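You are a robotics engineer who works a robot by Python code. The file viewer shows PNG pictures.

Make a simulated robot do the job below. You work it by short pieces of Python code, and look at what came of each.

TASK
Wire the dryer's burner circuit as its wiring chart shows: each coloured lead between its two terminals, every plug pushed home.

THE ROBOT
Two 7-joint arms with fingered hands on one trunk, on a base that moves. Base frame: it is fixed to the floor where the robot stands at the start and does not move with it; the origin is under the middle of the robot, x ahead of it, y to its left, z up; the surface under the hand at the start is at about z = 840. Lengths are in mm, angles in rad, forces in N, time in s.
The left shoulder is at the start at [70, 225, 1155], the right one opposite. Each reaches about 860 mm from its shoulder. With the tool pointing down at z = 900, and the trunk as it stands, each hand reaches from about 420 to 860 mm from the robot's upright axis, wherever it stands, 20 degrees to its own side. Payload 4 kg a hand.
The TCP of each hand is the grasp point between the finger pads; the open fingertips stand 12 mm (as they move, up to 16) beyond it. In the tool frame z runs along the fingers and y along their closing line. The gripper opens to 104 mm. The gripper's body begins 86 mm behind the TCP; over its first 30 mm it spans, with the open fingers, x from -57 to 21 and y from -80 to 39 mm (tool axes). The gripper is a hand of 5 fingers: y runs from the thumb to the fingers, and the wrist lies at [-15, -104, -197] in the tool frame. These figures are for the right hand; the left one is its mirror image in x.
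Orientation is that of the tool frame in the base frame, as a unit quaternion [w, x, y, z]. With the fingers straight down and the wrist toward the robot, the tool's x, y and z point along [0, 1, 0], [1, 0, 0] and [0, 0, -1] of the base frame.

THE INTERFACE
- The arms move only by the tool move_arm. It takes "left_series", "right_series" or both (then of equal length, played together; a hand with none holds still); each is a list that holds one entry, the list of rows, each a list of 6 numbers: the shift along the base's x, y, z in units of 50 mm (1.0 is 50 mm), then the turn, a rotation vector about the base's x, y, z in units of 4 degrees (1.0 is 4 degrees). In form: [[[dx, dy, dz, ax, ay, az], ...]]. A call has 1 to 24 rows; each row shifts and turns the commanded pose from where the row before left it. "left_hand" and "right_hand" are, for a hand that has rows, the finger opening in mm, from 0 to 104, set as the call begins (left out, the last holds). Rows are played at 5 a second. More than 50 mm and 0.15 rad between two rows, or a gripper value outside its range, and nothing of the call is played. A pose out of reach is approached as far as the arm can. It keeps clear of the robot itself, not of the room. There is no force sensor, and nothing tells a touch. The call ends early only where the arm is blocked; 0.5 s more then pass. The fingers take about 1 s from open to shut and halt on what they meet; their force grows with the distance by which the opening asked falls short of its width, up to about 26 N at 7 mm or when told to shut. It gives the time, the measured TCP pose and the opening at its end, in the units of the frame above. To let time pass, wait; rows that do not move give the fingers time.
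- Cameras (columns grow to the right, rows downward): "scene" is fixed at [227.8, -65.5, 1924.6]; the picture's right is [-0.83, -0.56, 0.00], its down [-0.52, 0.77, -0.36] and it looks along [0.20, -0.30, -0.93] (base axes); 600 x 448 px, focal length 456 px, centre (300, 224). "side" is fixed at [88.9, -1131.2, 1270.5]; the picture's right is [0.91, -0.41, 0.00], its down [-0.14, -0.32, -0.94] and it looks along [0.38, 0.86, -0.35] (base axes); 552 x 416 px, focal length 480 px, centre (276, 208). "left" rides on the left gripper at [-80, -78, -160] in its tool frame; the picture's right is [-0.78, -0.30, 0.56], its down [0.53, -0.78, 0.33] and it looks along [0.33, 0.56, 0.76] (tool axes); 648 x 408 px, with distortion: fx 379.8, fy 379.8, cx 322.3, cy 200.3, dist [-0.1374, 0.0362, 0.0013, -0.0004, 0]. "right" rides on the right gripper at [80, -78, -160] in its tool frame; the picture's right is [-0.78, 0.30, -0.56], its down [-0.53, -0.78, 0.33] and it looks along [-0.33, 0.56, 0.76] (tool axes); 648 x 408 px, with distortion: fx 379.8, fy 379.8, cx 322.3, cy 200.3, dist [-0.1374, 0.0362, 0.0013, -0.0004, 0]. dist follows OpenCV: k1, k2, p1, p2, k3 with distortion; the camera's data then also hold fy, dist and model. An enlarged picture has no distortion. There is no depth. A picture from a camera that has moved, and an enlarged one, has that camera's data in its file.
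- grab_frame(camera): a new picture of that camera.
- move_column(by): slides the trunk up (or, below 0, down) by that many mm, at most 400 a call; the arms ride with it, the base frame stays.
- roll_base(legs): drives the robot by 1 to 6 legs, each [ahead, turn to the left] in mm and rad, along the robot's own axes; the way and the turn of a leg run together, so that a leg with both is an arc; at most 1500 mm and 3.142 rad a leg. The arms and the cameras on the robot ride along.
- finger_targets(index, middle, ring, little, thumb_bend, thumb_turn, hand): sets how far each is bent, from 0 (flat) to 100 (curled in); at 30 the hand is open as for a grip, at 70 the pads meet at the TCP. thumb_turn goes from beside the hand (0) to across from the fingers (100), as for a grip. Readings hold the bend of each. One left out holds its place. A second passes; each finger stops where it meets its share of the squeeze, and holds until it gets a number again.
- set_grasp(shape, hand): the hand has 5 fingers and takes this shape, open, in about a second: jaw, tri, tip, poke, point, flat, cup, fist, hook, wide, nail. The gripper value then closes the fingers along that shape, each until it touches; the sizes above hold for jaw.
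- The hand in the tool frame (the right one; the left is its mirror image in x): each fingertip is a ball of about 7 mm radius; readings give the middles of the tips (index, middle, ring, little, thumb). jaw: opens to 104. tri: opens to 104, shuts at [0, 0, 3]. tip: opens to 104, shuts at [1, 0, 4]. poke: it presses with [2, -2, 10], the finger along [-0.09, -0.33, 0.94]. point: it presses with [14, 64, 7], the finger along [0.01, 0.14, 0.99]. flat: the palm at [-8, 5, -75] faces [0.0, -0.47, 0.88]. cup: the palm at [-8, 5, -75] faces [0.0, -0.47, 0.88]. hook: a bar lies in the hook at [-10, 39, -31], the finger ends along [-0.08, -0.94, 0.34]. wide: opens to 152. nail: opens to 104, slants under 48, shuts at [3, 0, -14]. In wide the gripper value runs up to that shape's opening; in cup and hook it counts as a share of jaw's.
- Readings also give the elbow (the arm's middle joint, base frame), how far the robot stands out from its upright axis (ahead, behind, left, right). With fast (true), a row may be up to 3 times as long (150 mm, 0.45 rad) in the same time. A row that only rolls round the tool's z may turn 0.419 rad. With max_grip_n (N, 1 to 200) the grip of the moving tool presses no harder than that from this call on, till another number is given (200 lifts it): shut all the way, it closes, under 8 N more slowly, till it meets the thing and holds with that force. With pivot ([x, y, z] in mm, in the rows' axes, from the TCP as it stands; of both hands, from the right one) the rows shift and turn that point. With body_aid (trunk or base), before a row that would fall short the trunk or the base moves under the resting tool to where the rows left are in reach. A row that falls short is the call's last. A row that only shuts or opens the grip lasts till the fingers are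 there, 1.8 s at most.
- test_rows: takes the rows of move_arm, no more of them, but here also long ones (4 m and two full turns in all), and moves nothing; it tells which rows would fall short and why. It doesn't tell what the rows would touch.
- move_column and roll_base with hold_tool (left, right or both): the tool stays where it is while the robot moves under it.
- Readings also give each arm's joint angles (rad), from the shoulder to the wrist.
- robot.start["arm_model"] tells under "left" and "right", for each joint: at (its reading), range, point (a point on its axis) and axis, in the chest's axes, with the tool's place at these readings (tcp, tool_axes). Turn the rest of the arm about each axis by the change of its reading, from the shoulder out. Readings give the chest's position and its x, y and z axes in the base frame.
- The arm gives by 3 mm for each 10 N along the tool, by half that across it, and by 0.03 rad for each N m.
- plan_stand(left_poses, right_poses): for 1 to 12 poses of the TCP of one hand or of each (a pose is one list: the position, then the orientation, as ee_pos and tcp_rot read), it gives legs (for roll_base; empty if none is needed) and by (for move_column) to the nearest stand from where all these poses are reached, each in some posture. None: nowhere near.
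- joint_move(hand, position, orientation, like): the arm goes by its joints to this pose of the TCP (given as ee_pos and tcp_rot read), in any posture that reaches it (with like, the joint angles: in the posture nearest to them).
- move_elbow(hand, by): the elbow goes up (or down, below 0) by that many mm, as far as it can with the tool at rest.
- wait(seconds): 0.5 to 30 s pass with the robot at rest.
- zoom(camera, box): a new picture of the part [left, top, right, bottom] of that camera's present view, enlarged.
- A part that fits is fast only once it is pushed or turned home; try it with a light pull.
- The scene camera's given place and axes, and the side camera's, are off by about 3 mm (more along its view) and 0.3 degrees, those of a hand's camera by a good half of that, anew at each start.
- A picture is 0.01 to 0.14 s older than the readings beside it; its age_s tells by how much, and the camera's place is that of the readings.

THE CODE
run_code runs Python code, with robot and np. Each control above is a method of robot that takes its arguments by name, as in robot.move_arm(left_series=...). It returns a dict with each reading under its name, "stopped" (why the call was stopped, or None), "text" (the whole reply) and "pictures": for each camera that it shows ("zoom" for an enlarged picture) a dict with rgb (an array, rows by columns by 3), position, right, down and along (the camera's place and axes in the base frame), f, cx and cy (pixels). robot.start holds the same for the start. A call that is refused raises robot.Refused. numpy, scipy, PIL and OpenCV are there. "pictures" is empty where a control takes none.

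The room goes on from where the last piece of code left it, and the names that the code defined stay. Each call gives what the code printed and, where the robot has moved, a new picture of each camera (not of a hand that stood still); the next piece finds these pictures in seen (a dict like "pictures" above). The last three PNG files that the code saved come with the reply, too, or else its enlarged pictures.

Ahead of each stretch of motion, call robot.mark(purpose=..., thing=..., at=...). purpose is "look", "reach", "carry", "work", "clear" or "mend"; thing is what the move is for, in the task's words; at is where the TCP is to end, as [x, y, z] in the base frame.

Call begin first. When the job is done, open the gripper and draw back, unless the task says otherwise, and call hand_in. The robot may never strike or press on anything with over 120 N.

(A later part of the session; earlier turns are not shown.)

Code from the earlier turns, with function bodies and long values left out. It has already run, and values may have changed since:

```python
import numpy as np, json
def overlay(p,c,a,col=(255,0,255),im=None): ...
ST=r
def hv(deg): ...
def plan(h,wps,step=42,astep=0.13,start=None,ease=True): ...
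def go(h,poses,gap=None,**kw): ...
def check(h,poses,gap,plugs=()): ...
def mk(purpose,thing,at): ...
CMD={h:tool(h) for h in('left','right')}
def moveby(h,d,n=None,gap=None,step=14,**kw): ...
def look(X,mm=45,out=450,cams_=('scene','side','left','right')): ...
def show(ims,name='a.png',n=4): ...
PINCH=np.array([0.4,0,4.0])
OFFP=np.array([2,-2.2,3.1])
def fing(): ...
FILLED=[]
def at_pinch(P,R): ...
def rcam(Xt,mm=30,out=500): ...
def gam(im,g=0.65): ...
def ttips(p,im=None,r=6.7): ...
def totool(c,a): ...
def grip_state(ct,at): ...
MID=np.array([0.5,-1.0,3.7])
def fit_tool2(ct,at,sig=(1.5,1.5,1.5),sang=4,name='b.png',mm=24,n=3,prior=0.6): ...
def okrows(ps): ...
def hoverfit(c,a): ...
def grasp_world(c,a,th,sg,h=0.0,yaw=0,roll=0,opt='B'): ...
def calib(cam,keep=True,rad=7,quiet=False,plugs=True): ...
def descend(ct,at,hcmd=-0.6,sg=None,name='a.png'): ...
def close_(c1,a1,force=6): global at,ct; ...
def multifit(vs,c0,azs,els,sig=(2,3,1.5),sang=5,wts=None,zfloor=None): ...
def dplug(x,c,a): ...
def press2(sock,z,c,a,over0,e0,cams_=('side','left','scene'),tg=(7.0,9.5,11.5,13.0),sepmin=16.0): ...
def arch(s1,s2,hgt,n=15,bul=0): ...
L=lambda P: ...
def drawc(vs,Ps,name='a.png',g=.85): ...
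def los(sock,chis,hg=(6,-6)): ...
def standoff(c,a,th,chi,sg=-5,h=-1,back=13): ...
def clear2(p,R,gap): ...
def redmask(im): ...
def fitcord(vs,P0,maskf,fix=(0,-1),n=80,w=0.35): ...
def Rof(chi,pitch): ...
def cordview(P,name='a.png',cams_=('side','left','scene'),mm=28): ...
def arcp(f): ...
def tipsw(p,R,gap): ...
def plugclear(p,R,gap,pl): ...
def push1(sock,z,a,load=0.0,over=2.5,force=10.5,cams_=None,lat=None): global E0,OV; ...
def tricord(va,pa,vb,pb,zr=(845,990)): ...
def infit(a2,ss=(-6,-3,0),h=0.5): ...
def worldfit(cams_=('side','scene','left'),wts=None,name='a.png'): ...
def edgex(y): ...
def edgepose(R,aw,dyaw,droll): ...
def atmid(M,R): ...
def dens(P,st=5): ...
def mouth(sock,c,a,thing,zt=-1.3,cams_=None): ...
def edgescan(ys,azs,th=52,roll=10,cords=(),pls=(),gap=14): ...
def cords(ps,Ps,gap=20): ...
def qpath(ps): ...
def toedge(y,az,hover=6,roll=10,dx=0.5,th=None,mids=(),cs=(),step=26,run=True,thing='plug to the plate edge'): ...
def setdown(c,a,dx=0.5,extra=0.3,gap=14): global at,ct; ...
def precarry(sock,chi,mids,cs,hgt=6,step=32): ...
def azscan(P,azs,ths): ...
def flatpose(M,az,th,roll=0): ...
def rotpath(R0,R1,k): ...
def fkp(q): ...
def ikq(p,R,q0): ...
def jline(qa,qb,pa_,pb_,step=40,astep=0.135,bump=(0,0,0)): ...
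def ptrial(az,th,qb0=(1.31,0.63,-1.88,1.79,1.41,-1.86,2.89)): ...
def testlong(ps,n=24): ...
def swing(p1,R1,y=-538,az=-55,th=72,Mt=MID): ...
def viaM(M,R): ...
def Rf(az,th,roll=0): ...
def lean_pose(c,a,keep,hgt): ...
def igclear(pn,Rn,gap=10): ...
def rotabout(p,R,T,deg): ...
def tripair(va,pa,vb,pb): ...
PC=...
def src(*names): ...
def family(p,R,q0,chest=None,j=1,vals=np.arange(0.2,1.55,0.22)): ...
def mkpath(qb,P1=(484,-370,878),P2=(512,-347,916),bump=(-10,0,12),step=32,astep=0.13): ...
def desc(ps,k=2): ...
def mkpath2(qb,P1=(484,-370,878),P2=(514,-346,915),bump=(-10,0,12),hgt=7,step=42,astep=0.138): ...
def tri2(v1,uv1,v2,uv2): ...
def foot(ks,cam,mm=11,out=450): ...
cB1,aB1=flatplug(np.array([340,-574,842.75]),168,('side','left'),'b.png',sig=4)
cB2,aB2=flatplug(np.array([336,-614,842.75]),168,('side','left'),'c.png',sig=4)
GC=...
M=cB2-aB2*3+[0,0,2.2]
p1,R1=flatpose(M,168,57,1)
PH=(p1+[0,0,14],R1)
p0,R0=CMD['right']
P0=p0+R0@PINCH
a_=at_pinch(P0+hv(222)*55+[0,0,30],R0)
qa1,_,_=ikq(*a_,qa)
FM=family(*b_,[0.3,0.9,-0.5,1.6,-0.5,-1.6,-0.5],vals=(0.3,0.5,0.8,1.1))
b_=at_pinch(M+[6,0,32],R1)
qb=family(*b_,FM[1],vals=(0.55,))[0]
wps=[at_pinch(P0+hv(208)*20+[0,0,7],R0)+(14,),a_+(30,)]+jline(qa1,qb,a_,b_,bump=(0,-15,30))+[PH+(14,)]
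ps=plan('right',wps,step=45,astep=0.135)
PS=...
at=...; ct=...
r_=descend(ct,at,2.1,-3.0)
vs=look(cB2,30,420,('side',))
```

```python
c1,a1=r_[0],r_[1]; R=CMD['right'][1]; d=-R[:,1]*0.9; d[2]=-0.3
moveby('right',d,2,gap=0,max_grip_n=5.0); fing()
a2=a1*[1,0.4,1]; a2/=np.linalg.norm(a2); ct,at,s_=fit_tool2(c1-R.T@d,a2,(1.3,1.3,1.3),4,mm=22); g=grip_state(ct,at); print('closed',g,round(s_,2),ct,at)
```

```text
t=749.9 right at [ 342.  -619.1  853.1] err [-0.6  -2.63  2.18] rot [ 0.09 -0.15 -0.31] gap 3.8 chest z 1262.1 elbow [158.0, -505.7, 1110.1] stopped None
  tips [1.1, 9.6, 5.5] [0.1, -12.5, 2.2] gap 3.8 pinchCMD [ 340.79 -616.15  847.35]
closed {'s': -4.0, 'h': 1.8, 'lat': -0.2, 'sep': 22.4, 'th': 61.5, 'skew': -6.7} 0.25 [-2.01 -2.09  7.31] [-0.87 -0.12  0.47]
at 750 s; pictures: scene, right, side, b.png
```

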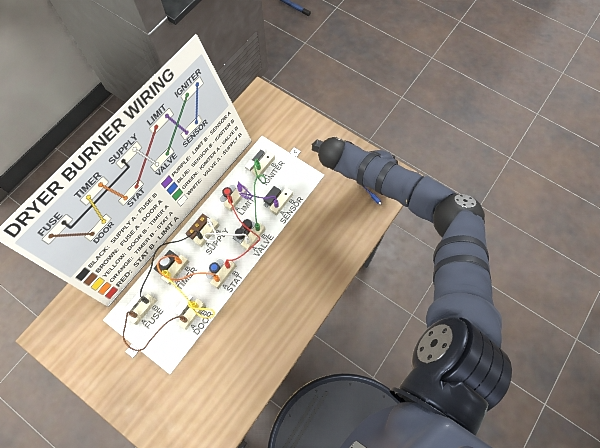

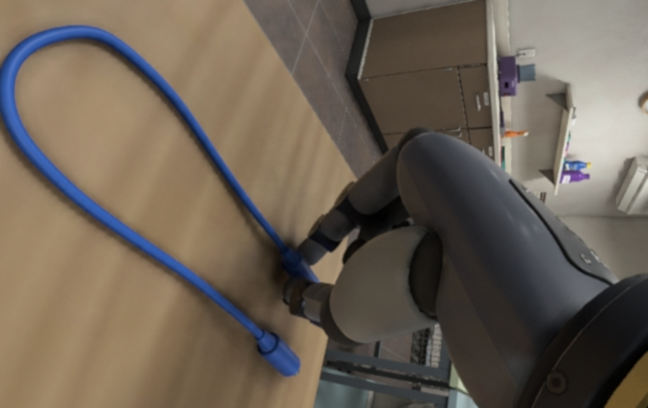

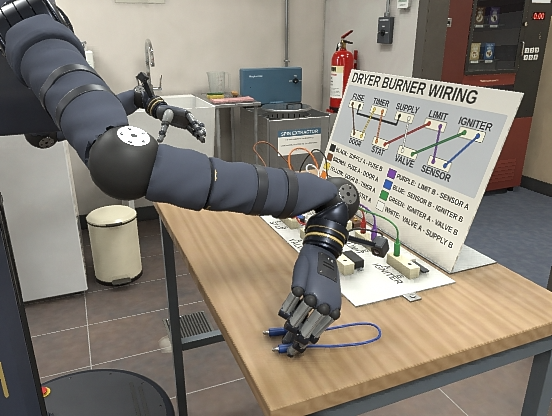

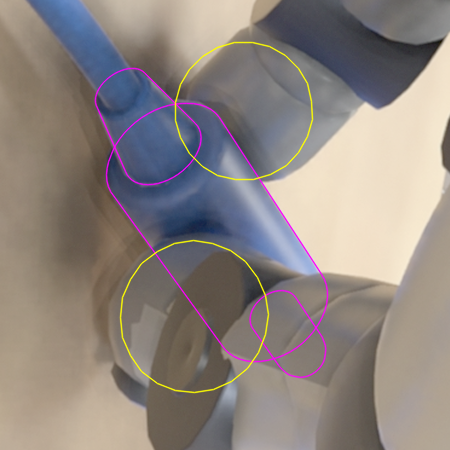

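```python
at=np.array([-np.sin(np.radians(58.5)),-0.08,np.cos(np.radians(58.5))]); at/=np.linalg.norm(at)
mids=[((343,-616,861),0.03),((358,-612,867),0.35),((388,-598,867),0.7),((440,-560,866),0.88)]
ps=toedge(-528,-74,hover=5,dx=1.0,th=57,mids=mids,cs=[PC,GC],step=30,run=False); print(okrows(ps)); Q=qpath(ps); print(Q[::4].round(2))
print([plugclear(p-OFFP,R,10,(cB1,aB1))[0] for p,R in ps[:10]])
```

```text
(22, 0.08, {'table': (18.9, 1, 0), 'chart': (187.2, 2, 21), 'blocks': (28.5, 2, 21), 'plugs': (63.4, 2, 21)}) [(63.2, 21), (79.9, 4)]
True
[[ 0.45  1.08 -0.65  1.27  0.58 -1.93  1.52]
 [ 0.41  1.25 -0.82  1.57  0.55 -1.71  1.47]
 [ 0.34  1.39 -0.92  1.77  0.41 -1.45  1.42]
 [ 0.25  1.51 -0.98  1.88  0.17 -1.12  1.4 ]
 [ 0.22  1.53 -1.    1.88 -0.09 -0.82  1.33]
 [ 0.28  1.41 -0.96  1.75 -0.18 -0.56  1.12]]
[13.5, 14.6, 14.5, 14.6, 14.9, 15.3, 15.8, 15.7, 15.3, 14.7]
at 750 s; pictures: scene, side
```

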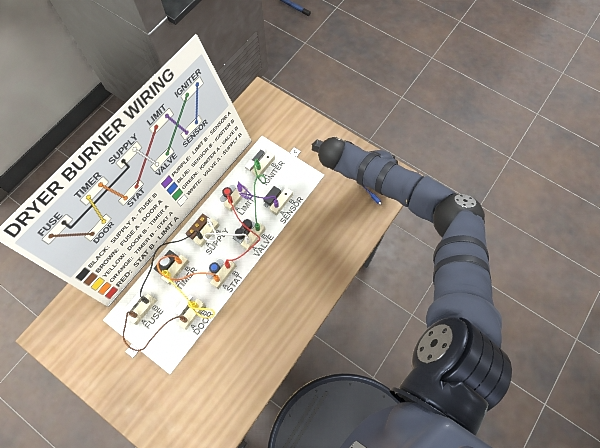

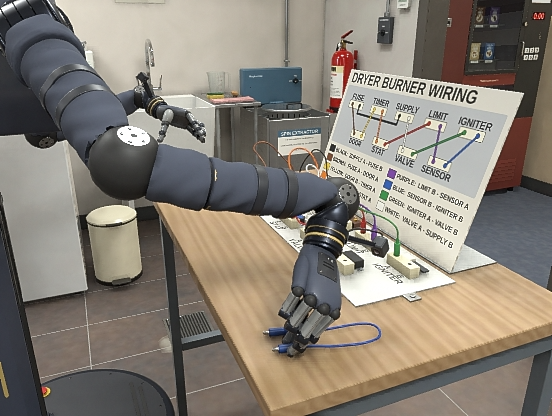

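```python
mk('carry','blue lead, first plug',ps[-1][0]-[0,0,5]); go('right',ps); fing(); print(np.round(ST['right_joint angles'],2))
ct,at,s_=fit_tool2(ct,at,(1.2,1.0,1.2),5,'b.png',mm=24); print(grip_state(ct,at),round(s_,2))
calib('left',quiet=True); c,a=worldfit(('side','left')); print('inside',c[0]-edgex(c[1]))
```

```text
t=754.8 right at [ 493.  -529.2  857.2] err [ 0.69 -0.75 -2.77] rot [ 0.55  0.47 -0.26] gap 3.3 chest z 1261.1 elbow [95.3, -548.2, 1187.8] stopped None
  tips [1.1, 9.6, 5.5] [0.1, -12.5, 2.2] gap 3.3 pinchCMD [ 493.42 -530.05  856.45]
[ 0.11  1.37 -0.75  1.73 -0.13 -0.52  1.02]
{'s': -3.5, 'h': 2.4, 'lat': 0.1, 'sep': 22.4, 'th': 59.2, 'skew': -4.5} 0.26
world [ 487.09 -524.3   851.58] az -65.8 el -13.0 d [-3.91  7.11  0.73] 0.08
inside -1.929566247929131
at 755 s; pictures: scene, right, side, b.png, a.png
```

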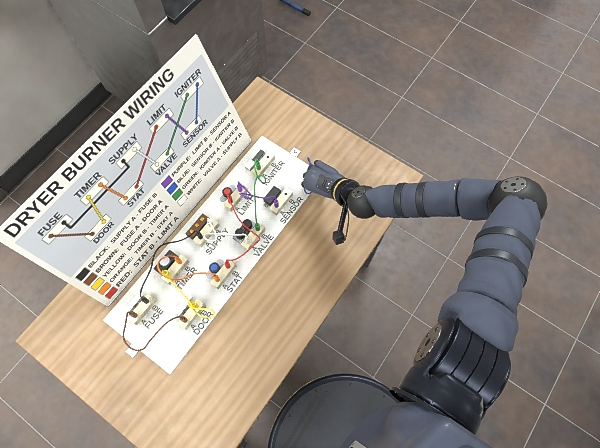

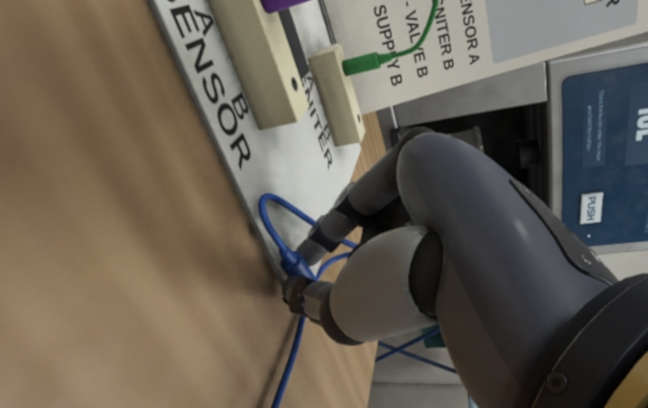

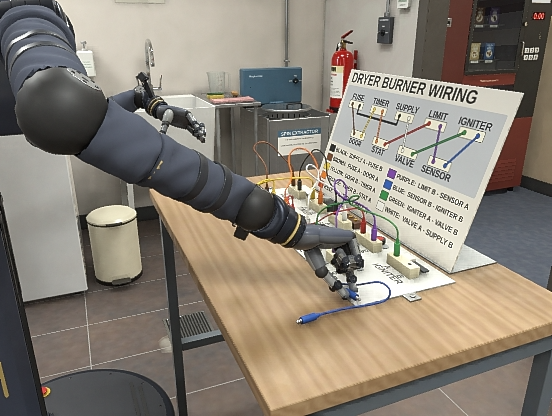

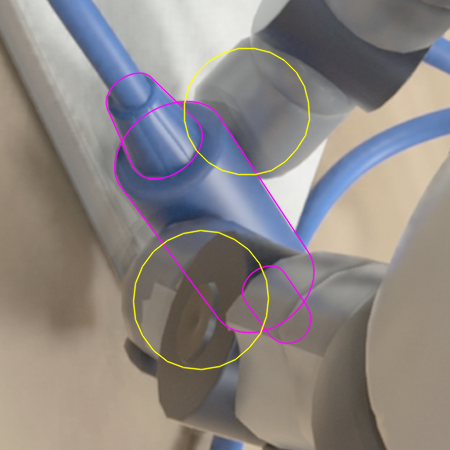

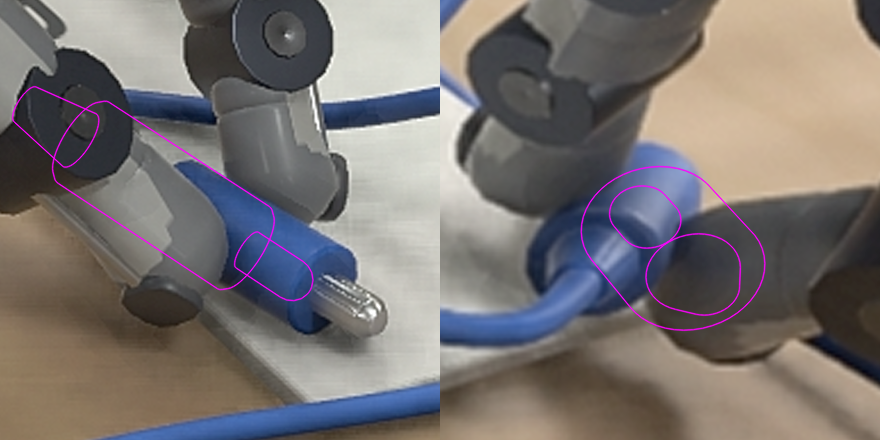

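```python
vs=look([493,-532,848],28,440,('side','left')); X,e=tri2(vs[0],(270,240),vs[1],(625-440,225)); print(X,e)
c,a=multifit(vs,[494,-532,848.5],(-85,-77,-70),(0,-4),sig=(2,2,1.5),sang=4); show([overlay(q,c,a,im=gam(q['rgb'],.8)) for q in vs],'a.png'); print('inside',c[0]-edgex(c[1]))
vs=look([480,-550,850],110,640,('side','scene','left')); show([gam(v['rgb'],.8) for v in vs],'b.png')
```

```text
[ 496.87 -535.88  845.3 ] 2.580337285099795
   [ 494.18 -533.17  847.23] az -75.5 el -1.3 0.267
   [ 494.17 -533.15  847.22] az -75.4 el -1.3 0.266
   [ 494.18 -533.15  847.2 ] az -75.5 el -1.3 0.266
inside 5.351617902248904
at 755 s; pictures: a.png, b.png
```

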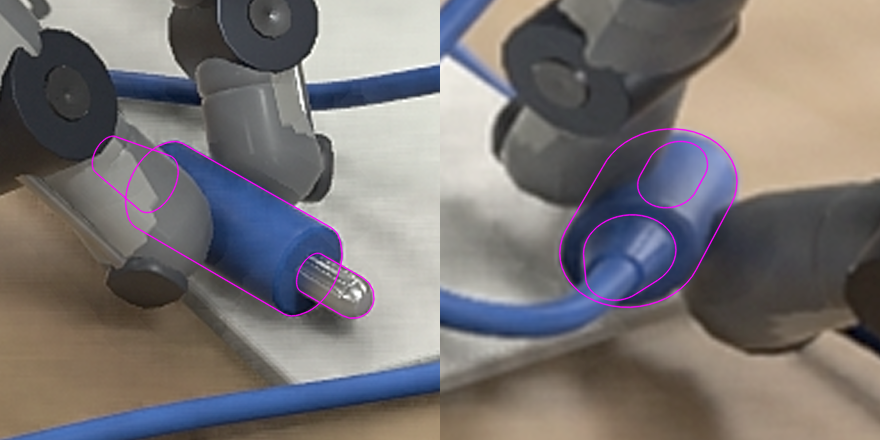

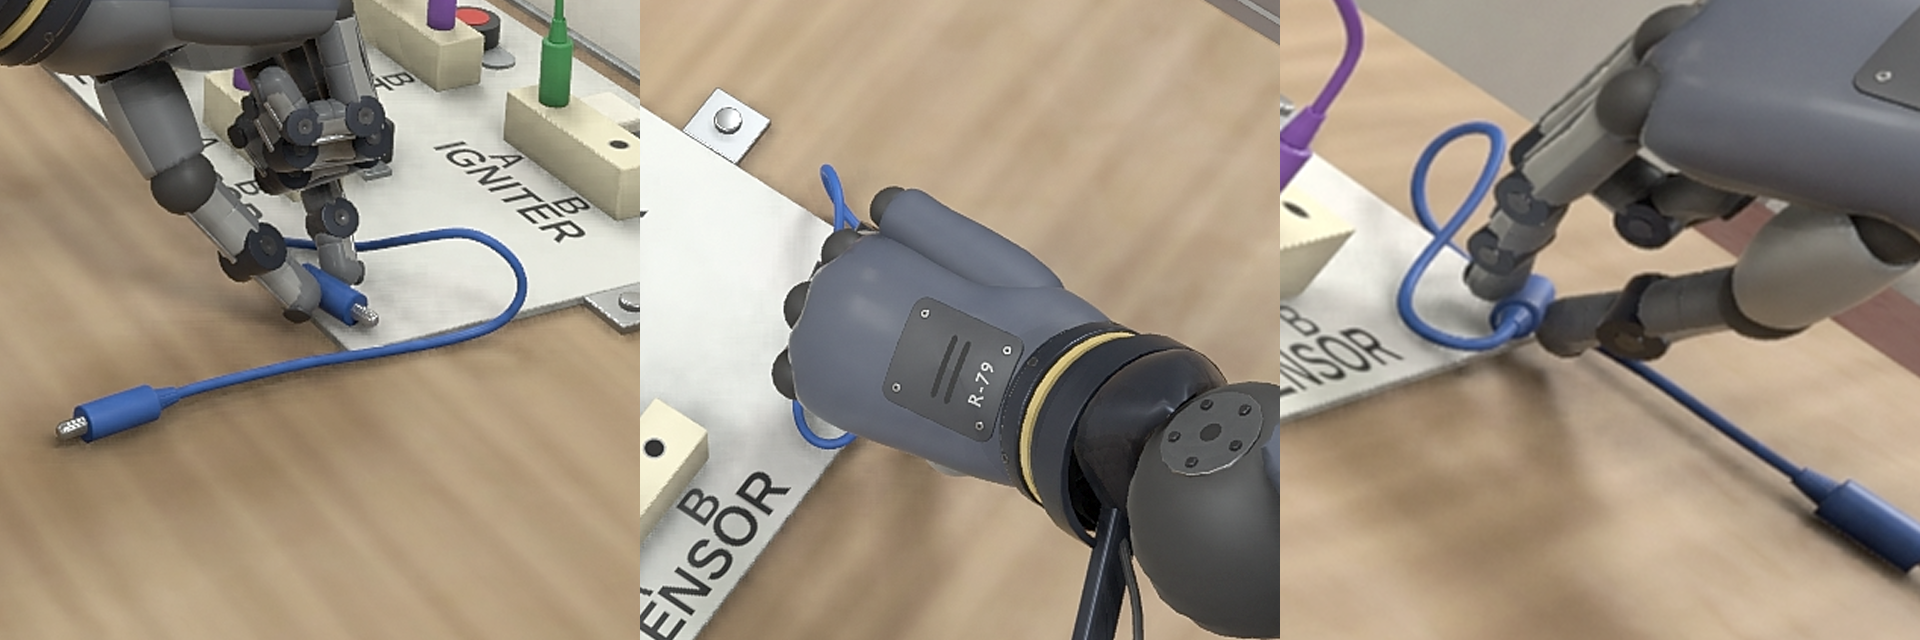

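```python
p,R=CMD['right']; d=np.array([-1.5,0,-1.2])
go('right',[(p+d*[1,0,0.4],R),(p+d,R)]); fing()
mk('reach','blue lead, first plug (full-width grip)',p+d-[0,0,3])
moveby('right',[0,0,0],1,gap=0,max_grip_n=1.5); fing()
ct,at,s_=fit_tool2(ct,at,(1.0,0.8,1.0),4,'b.png',mm=24); print(grip_state(ct,at),round(s_,2),ct,at)
vs=look(c,28,440,('side','left')); c,a=multifit(vs,c+d*[1,0,.5],(-78,),(0,),sig=(1.5,1.5,1),sang=4); show([overlay(q,c,a,im=gam(q['rgb'],.8)) for q in vs],'a.png'); print('inside',c[0]-edgex(c[1]))
```

```text
t=755.8 right at [ 491.  -529.2  858.3] err [ 0.19 -0.75 -0.47] rot [ 0.51  0.38 -0.33] gap 3.3 chest z 1261.1 elbow [92.5, -546.3, 1186.0] stopped None
  tips [1.1, 9.6, 5.5] [0.1, -12.5, 2.2] gap 3.3 pinchCMD [ 491.92 -530.05  855.25]
t=756.5 right at [ 491.1 -529.1  858.6] err [ 0.29 -0.65 -0.17] rot [ 0.51  0.38 -0.33] gap 1.9 chest z 1261.1 elbow [92.5, -546.3, 1186.0] stopped None
  tips [1.1, 9.6, 5.5] [0.1, -12.5, 2.2] gap 1.9 pinchCMD [ 491.92 -530.05  855.25]
{'s': -3.6, 'h': 2.5, 'lat': 0.1, 'sep': 22.4, 'th': 61.2, 'skew': -4.9} 0.25 [-1.28 -1.84  7.78] [-0.87 -0.09  0.48]
   [ 492.17 -533.6   846.65] az -76.0 el 0.7 0.27
inside 3.351374925093637
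at 756 s; pictures: scene, side, b.png, a.png
```

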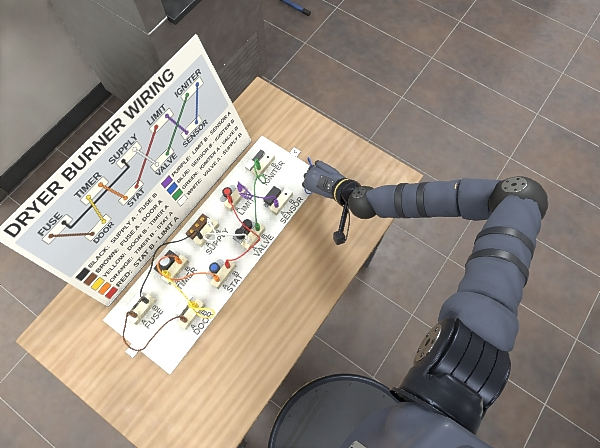

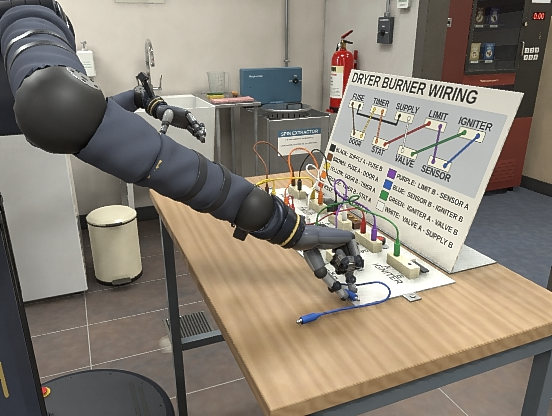

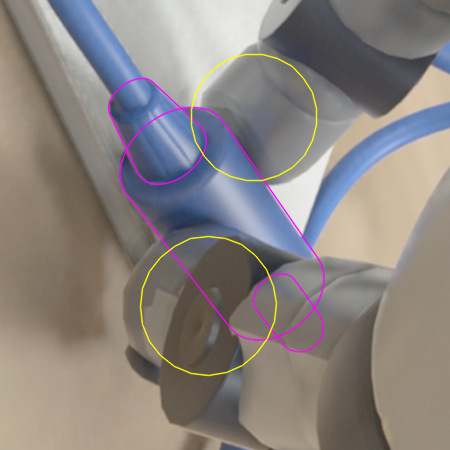

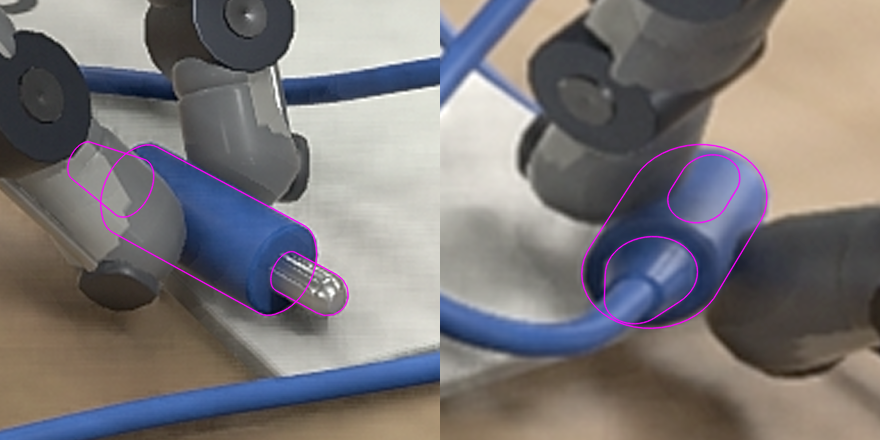

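```python
moveby('right',[0,0,0],1,gap=11,max_grip_n=6); fing()
ct,at,s_=fit_tool2(ct,at,(1.5,1.2,1.5),8,'b.png',mm=24); print(grip_state(ct,at),round(s_,2),ct,at)
vs=look(c,30,440,('side','left')); c,a=multifit(vs,c,(-78,-90,-102),(0,),sig=(2,2,1),sang=5); show([overlay(q,c,a,im=gam(q['rgb'],.8)) for q in vs],'a.png'); print('inside',c[0]-edgex(c[1]))
```

```text
t=757.8 right at [ 491.1 -529.1  858.3] err [ 0.29 -0.65 -0.47] rot [ 0.51  0.38 -0.33] gap 11.5 chest z 1261.1 elbow [92.5, -546.3, 1186.0] stopped None
  tips [-0.2, 14.0, 4.4] [0.2, -16.0, 4.5] gap 11.5 pinchCMD [ 491.92 -530.05  855.25]
{'s': -2.8, 'h': 2.2, 'lat': -0.7, 'sep': 30.0, 'th': 51.2, 'skew': -13.5} 0.22 [-0.73 -1.69  7.87] [-0.76 -0.23  0.61]
   [ 490.99 -536.6   846.63] az -102.9 el 0.1 0.278
   [ 490.7  -530.26  847.78] az -94.8 el -5.6 0.184
   [ 494.06 -532.17  846.85] az -83.0 el 5.9 0.12
inside 2.229279760715144
at 758 s; pictures: scene, right, side, b.png, a.png
```

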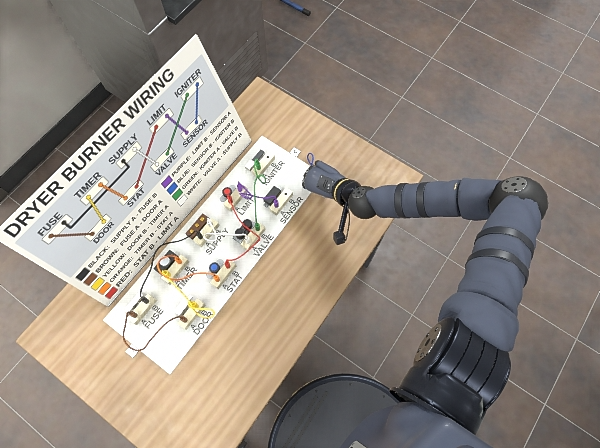

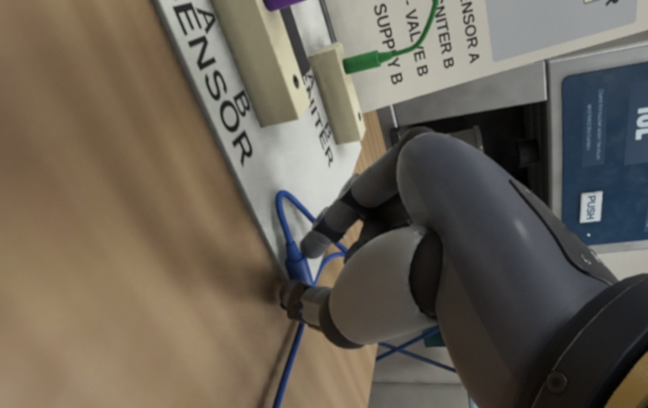

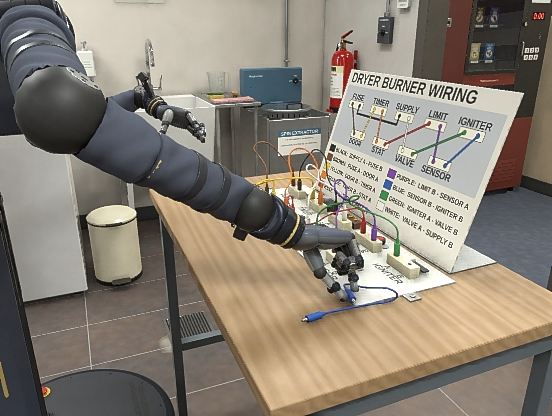

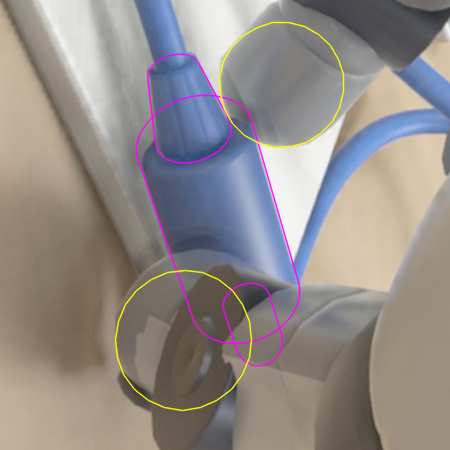

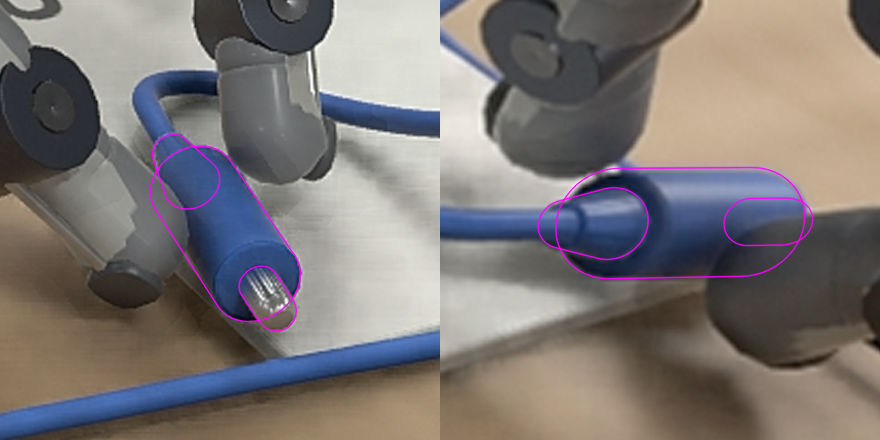

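```python
ct,at=totool(c,a); ct,at,s_=fit_tool2(ct,at,(1.2,1.2,1.2),3,'b.png',mm=24); print(grip_state(ct,at),round(s_,2),ct,at)
f=np.array(ST['right_fingertips'])
for t in(f[0],f[4]): w=t-ct; print('along',round(w@at,1),'dist',round(np.linalg.norm(w-at*(w@at)),1))
p,R=CMD['right']; print(p-OFFP+R@ct, R@at)
edgescan((-531,),(-85,-95,-103),th=47,roll=11,gap=12)
```

```text
{'s': -7.3, 'h': 5.0, 'lat': -1.0, 'sep': 30.0, 'th': 63.2, 'skew': -29.1} 0.21 [-4.75 -2.02 12.37] [-0.78 -0.49  0.39]
along -14.5 dist 11.5
along -0.2 dist 16.8
[ 491.15 -536.73  847.65] [-0.24 -0.97  0.01]
-531 -85 0.77 tab (9.3, 4) blk (20.3, 2) plg (48.1, 15) [] []
-531 -95 0.79 tab (9.3, 4) blk (23.2, 2) plg (46.0, 15) [] []
-531 -103 0.82 tab (9.3, 4) blk (26.4, 2) plg (43.5, 15) [] []
at 758 s; pictures: b.png
```

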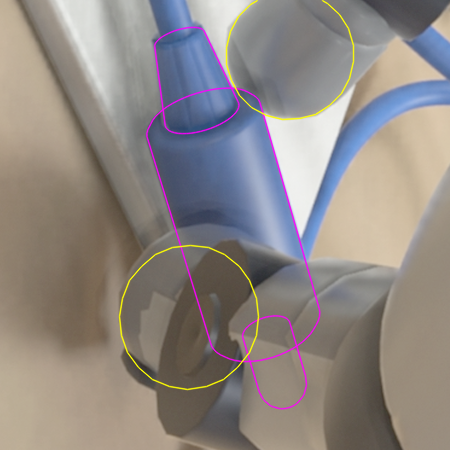

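```python
_,Rn=grasp_world(np.zeros(3),hv(-99),47,-5,roll=11)
p,R=CMD['right']; cw=c+OFFP; aw=a.copy(); aw[2]=0; aw/=np.linalg.norm(aw); cw=(cw+p+R@ct)/2; cw[2]=846.6+OFFP[2]
dw=np.cross(Rn[:,1],aw); dw*=np.sign(dw@Rn[:,2])/np.linalg.norm(dw); pp=cw+aw*-5-dw*0.0-Rn@MID-Rn[:,1]*1.0
ps=plan('right',[(pp,Rn)],step=6,astep=0.09,ease=False)
for q,Rq in ps:
    o=[]
    for t in(f[0],f[4]):
        X=q-OFFP+Rq@t; w=X-c; o.append((round(w@a,1),round(np.linalg.norm(w-a*(w@a)),1),round(X[0]-edgex(X[1]),1),round(X[2],1)))
    print([[float(v) for v in x] for x in o])
if okrows(ps):
    go('right',ps); fing(); ct,at,s_=fit_tool2(Rn.T@(cw-pp),Rn.T@aw,(1.5,1.2,1.5),6,'b.png',mm=24); print(grip_state(ct,at),round(s_,2),ct,at)
    vs=look(c,30,440,('side','left')); c,a=multifit(vs,c,(-103,-115),(0,),sig=(2,2,1),sang=5); show([overlay(q,c,a,im=gam(q['rgb'],.8)) for q in vs],'a.png'); print('inside',c[0]-edgex(c[1]))
```

```text
[[-12.8, 12.5, 15.0, 853.6], [-0.7, 16.6, -13.8, 848.2]]
[[-11.2, 12.8, 15.5, 852.7], [-1.1, 16.5, -13.7, 847.2]]
[[-9.6, 13.1, 16.0, 851.8], [-1.6, 16.3, -13.4, 846.3]]
[[-8.0, 13.5, 16.4, 850.9], [-2.1, 16.1, -13.1, 845.3]]
[[-6.5, 13.8, 16.6, 850.0], [-2.6, 16.0, -12.7, 844.2]]
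[[-4.9, 14.1, 16.8, 849.2], [-3.1, 15.8, -12.3, 843.2]]
t=759.8 right at [ 492.7 -532.5  853. ] err [-1.25 -0.73  0.31] rot [ 0.58  0.09 -0.33] gap 13.0 chest z 1264.4 elbow [125.5, -513.1, 1107.9] stopped None
  tips [-0.2, 14.0, 4.4] [-1.1, -13.3, 1.6] gap 13.0 pinchCMD [ 494.17 -534.27  849.55]
{'s': -6.1, 'h': 0.2, 'lat': -1.2, 'sep': 27.5, 'th': 46.4, 'skew': -6.5} 0.23 [-4.91 -1.18  7.21] [-0.72 -0.11  0.68]
   [ 489.65 -540.02  846.57] az -110.0 el 0.5 0.236
   [ 489.66 -539.94  846.56] az -110.1 el 0.5 0.233
inside 0.9631293860191477
at 760 s; pictures: scene, right, side, b.png, a.png
```

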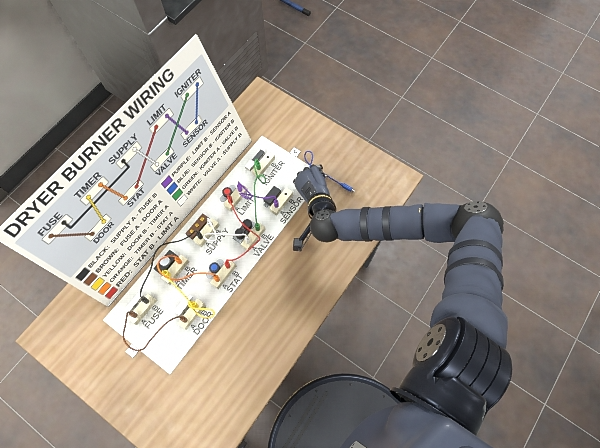

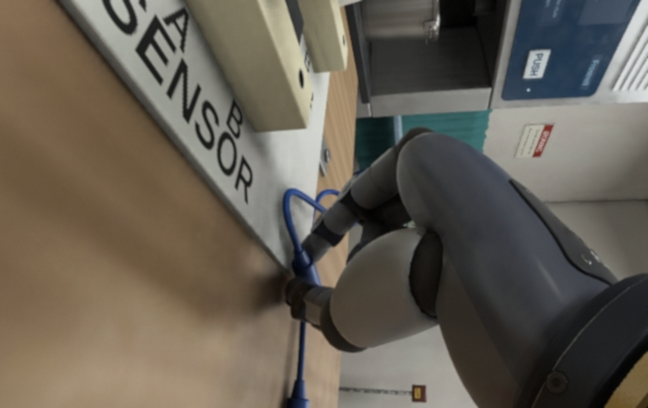

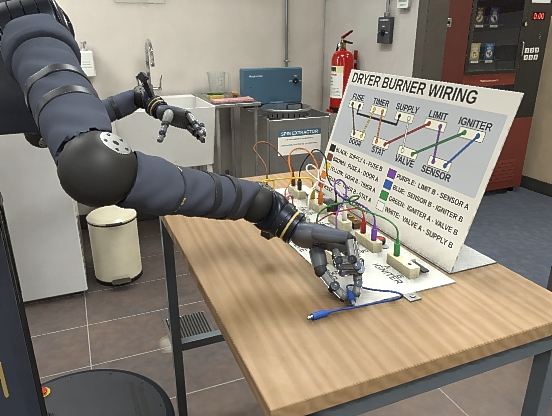

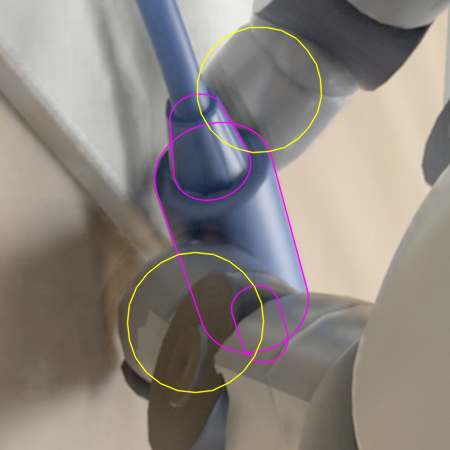

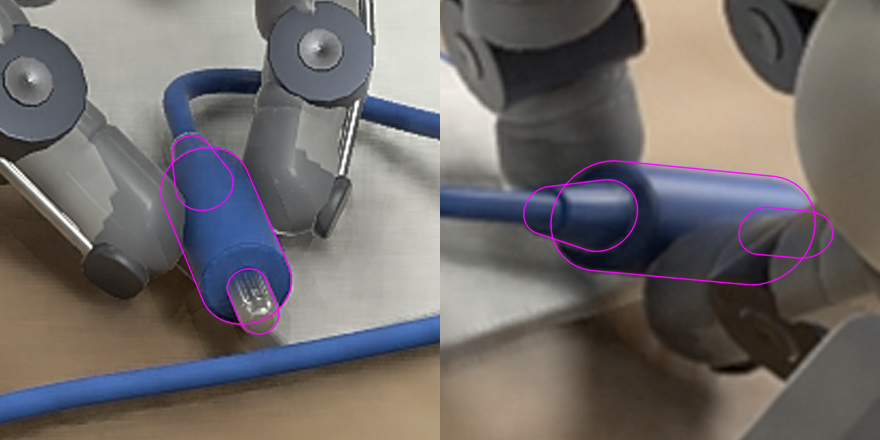

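```python
g=close_(ct,at,6); print(ct,at)
vs=look(c,30,440,('side','left')); c,a=multifit(vs,c,(-103,-110),(0,),sig=(2,2,1),sang=5); show([overlay(q,c,a,im=gam(q['rgb'],.8)) for q in vs],'a.png')
print(grip_state(*totool(c,a)))
```

```text
t=761.0 right at [ 492.7 -532.5  852.8] err [-1.25 -0.73  0.11] rot [ 0.57  0.15 -0.18] gap 13.8 chest z 1264.4 elbow [125.5, -510.7, 1108.3] stopped None
  tips [0.7, 10.6, 3.4] [-1.0, -11.4, 1.9] gap 13.8 pinchCMD [ 494.17 -534.27  849.55]
closed {'s': -6.5, 'h': 0.1, 'lat': -0.6, 'sep': 22.1, 'th': 46.5, 'skew': -5.5} 0.24
[-4.77 -0.92  7.14] [-0.72 -0.1   0.69]
   [ 489.58 -540.05  846.61] az -109.9 el 0.4 0.242
   [ 489.55 -540.03  846.63] az -109.8 el 0.5 0.241
{'s': -8.8, 'h': 1.3, 'lat': -0.8, 'sep': 22.1, 'th': 49.5, 'skew': -10.6}
at 761 s; pictures: scene, side, b.png, a.png
```

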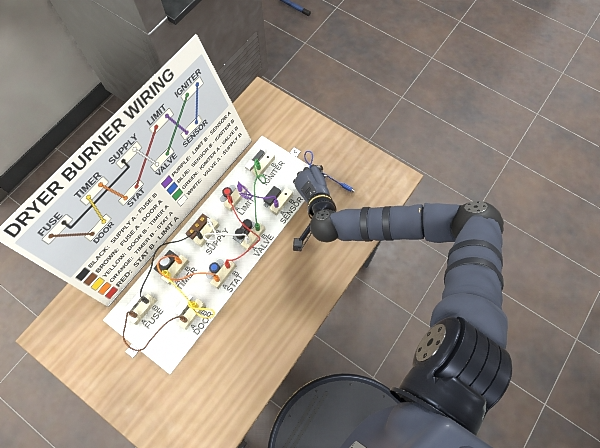

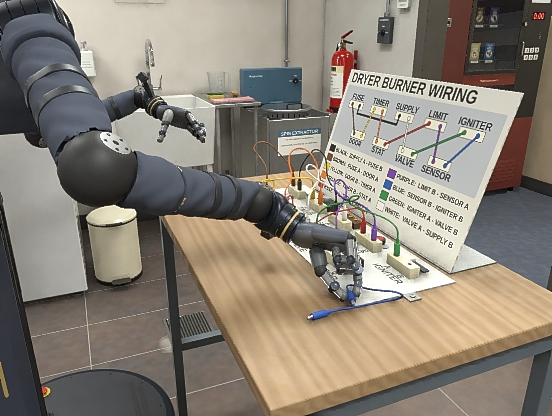

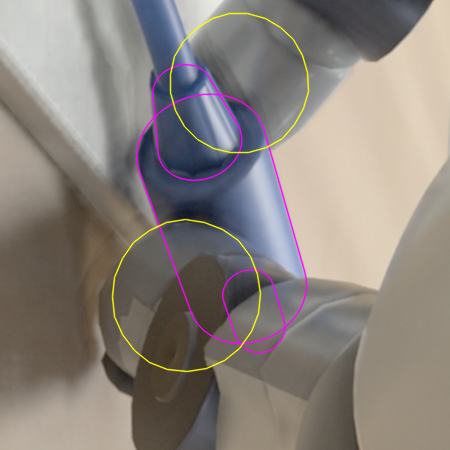

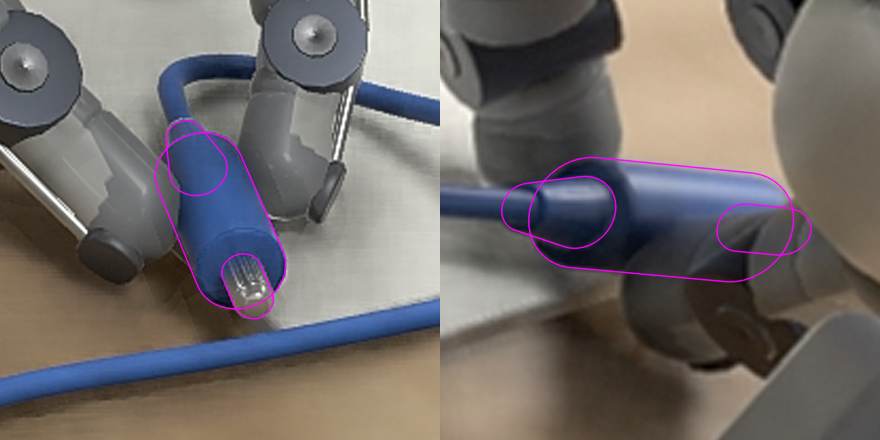

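```python
print({k:v for k,v in ST.items() if 'right' in k and ('finger' in k or 'bend' in k or 'grip' in k)})
p_=rcam(ct,22,640); show([ttips(p_,gam(p_['rgb'],.55))],'b.png')
```

```text
{'right_finger_gap': 13.8, 'right_bend': [67.0, 100.0, 100.0, 100.0, 65.0, 100.0], 'right_fingertips': [[0.7, 10.6, 3.4], [-7.4, -2.4, -57.7], [-24.9, -4.5, -64.2], [-37.3, -6.4, -69.9], [-1.0, -11.4, 1.9]]}
at 761 s; pictures: b.png
```

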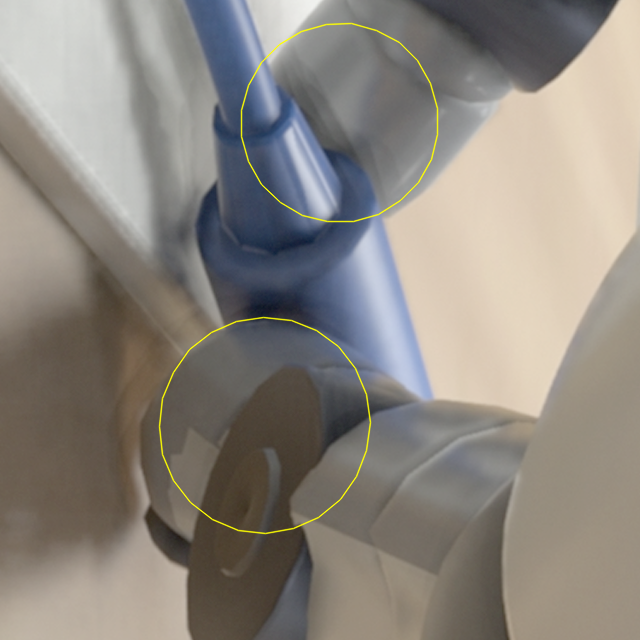

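```python
moveby('right',[0,0,0],1,gap=0,max_grip_n=7.5); fing(); print(ST['right_bend'])
ct,at,s_=fit_tool2(ct,at,(1.2,1.0,1.2),5,'b.png',mm=22); print(grip_state(ct,at),round(s_,2),ct,at)
vs=look(c,30,440,('side','left')); c,a=multifit(vs,c,(-103,-110),(0,),sig=(2,2,1),sang=5); show([overlay(q,c,a,im=gam(q['rgb'],.8)) for q in vs],'a.png')
```

```text
t=761.7 right at [ 492.5 -532.2  852.8] err [-1.45 -0.43  0.11] rot [ 0.5   0.23 -0.21] gap 12.0 chest z 1264.4 elbow [125.5, -510.7, 1108.3] stopped None
  tips [0.7, 10.6, 3.4] [-1.0, -11.4, 1.9] gap 12.0 pinchCMD [ 494.17 -534.27  849.55]
[67.0, 100.0, 100.0, 100.0, 66.0, 100.0]
{'s': -6.7, 'h': -0.0, 'lat': -0.9, 'sep': 22.1, 'th': 48.9, 'skew': -9.0} 0.26 [-5.16 -1.21  7.05] [-0.74 -0.16  0.65]
   [ 489.93 -540.08  846.55] az -109.0 el 0.5 0.232
   [ 489.79 -540.19  846.59] az -108.9 el 0.5 0.231
at 762 s; pictures: scene, side, b.png, a.png
```

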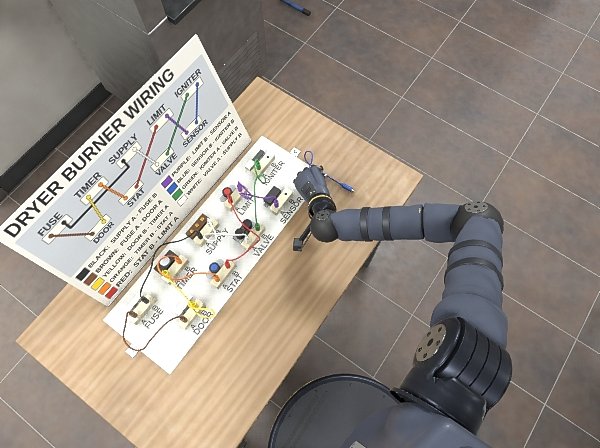

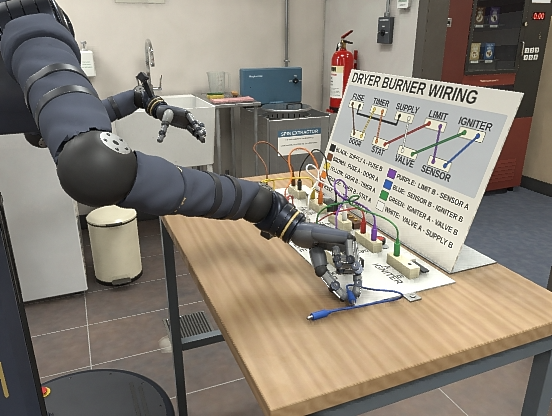

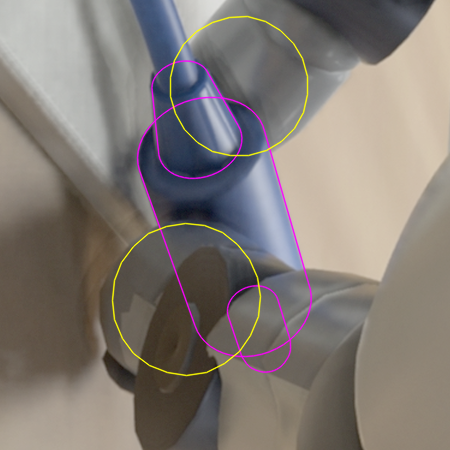

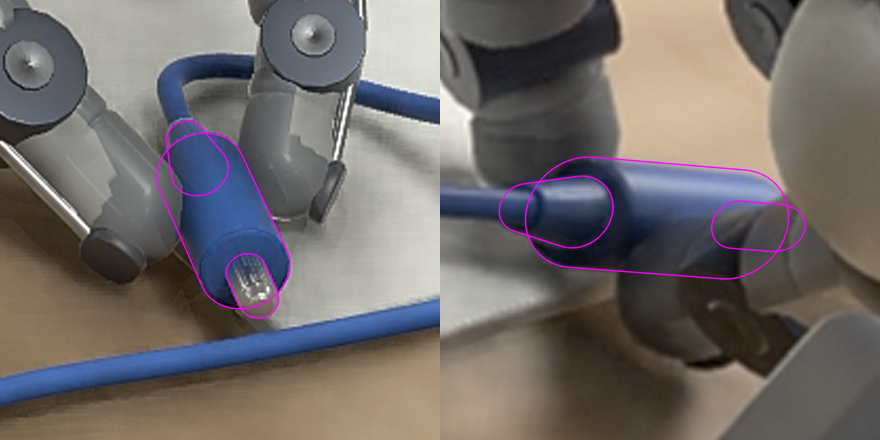

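```python
moveby('right',[0,0,0.9],2,gap=0,max_grip_n=7.0); fing(); print(ST['right_bend'])
ct,at,s_=fit_tool2(ct,at,(1.2,1.0,1.2),5,'b.png',mm=22); print(grip_state(ct,at),round(s_,2),ct,at)
vs=look(c,30,440,('side','left')); c,a=multifit(vs,c,(-103,-110),(0,),sig=(2,2,1),sang=5); show([overlay(q,c,a,im=gam(q['rgb'],.8)) for q in vs],'a.png')
```

```text
t=762.6 right at [ 493.4 -533.1  853.4] err [-0.55 -1.33 -0.19] rot [ 0.5   0.23 -0.21] gap 11.0 chest z 1264.4 elbow [125.5, -510.7, 1108.3] stopped None
  tips [0.7, 12.1, 4.4] [-1.0, -11.4, 1.9] gap 11.0 pinchCMD [ 494.17 -534.27  850.45]
[66.0, 100.0, 100.0, 100.0, 66.0, 100.0]
{'s': -6.3, 'h': 0.3, 'lat': -1.4, 'sep': 23.7, 'th': 47.7, 'skew': -11.8} 0.24 [-4.45 -1.18  7.46] [-0.72 -0.2   0.66]
   [ 490.44 -540.54  847.  ] az -113.7 el -0.9 0.233
   [ 490.39 -540.59  847.04] az -113.7 el -0.9 0.232
at 763 s; pictures: scene, side, b.png, a.png
```

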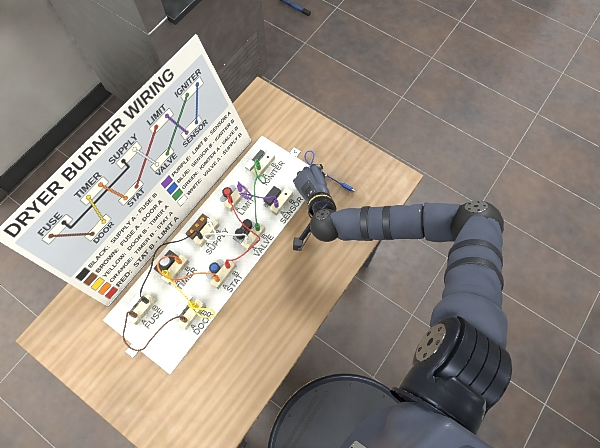

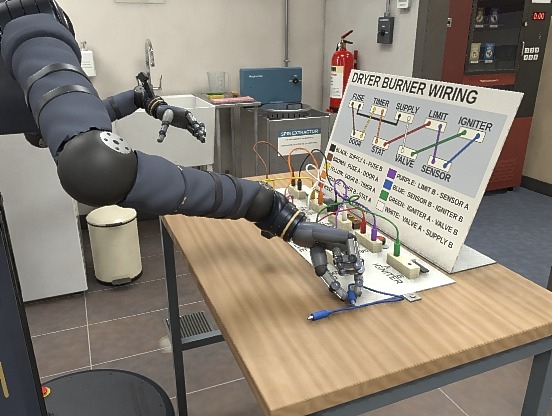

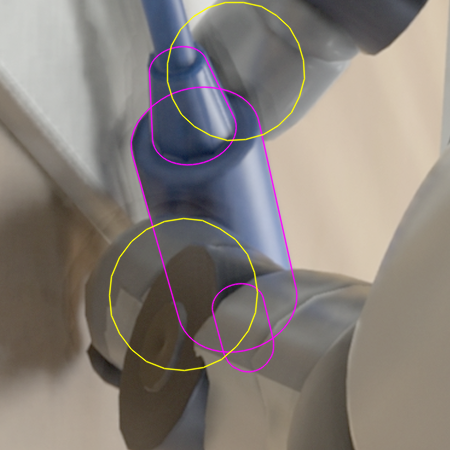

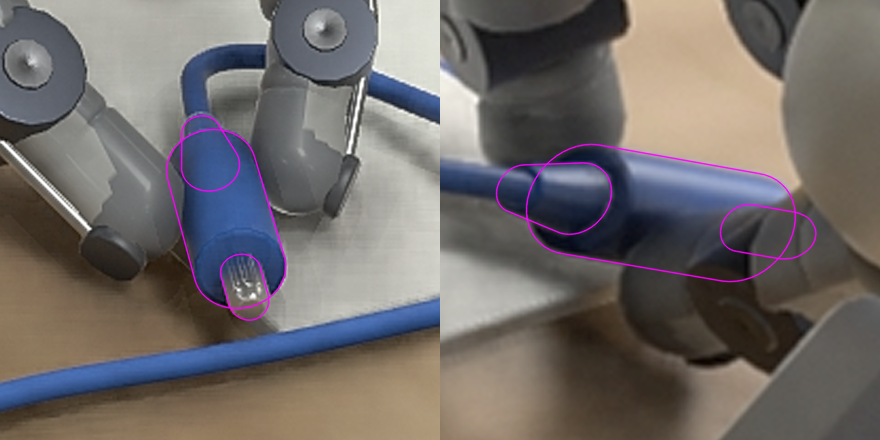

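```python
moveby('right',[0,0,0],1,gap=0,max_grip_n=11.0); fing(); print(ST['right_bend'])
ct,at,s_=fit_tool2(ct,at,(1.2,1.0,1.2),5,'b.png',mm=22); print(grip_state(ct,at),round(s_,2),ct,at)
vs=look(c,30,440,('side','left')); c,a=multifit(vs,c,(-103,-110),(0,),sig=(2,2,1),sang=5); show([overlay(q,c,a,im=gam(q['rgb'],.8)) for q in vs],'a.png')
```

```text
t=763.7 right at [ 493.5 -533.2  853.7] err [-0.45 -1.43  0.11] rot [ 0.5   0.23 -0.21] gap 9.1 chest z 1264.4 elbow [125.5, -510.7, 1108.3] stopped None
  tips [0.7, 12.1, 4.4] [-0.4, -12.1, 3.3] gap 9.1 pinchCMD [ 494.17 -534.27  850.45]
[66.0, 99.0, 100.0, 100.0, 66.0, 100.0]
{'s': -6.5, 'h': -0.1, 'lat': -1.0, 'sep': 24.2, 'th': 49.2, 'skew': -7.7} 0.26 [-4.78 -0.95  8.03] [-0.75 -0.13  0.65]
   [ 490.47 -541.21  846.85] az -109.1 el 0.9 0.226
   [ 490.52 -541.21  846.88] az -109.2 el 1.1 0.224
at 764 s; pictures: scene, right, side, b.png, a.png
```

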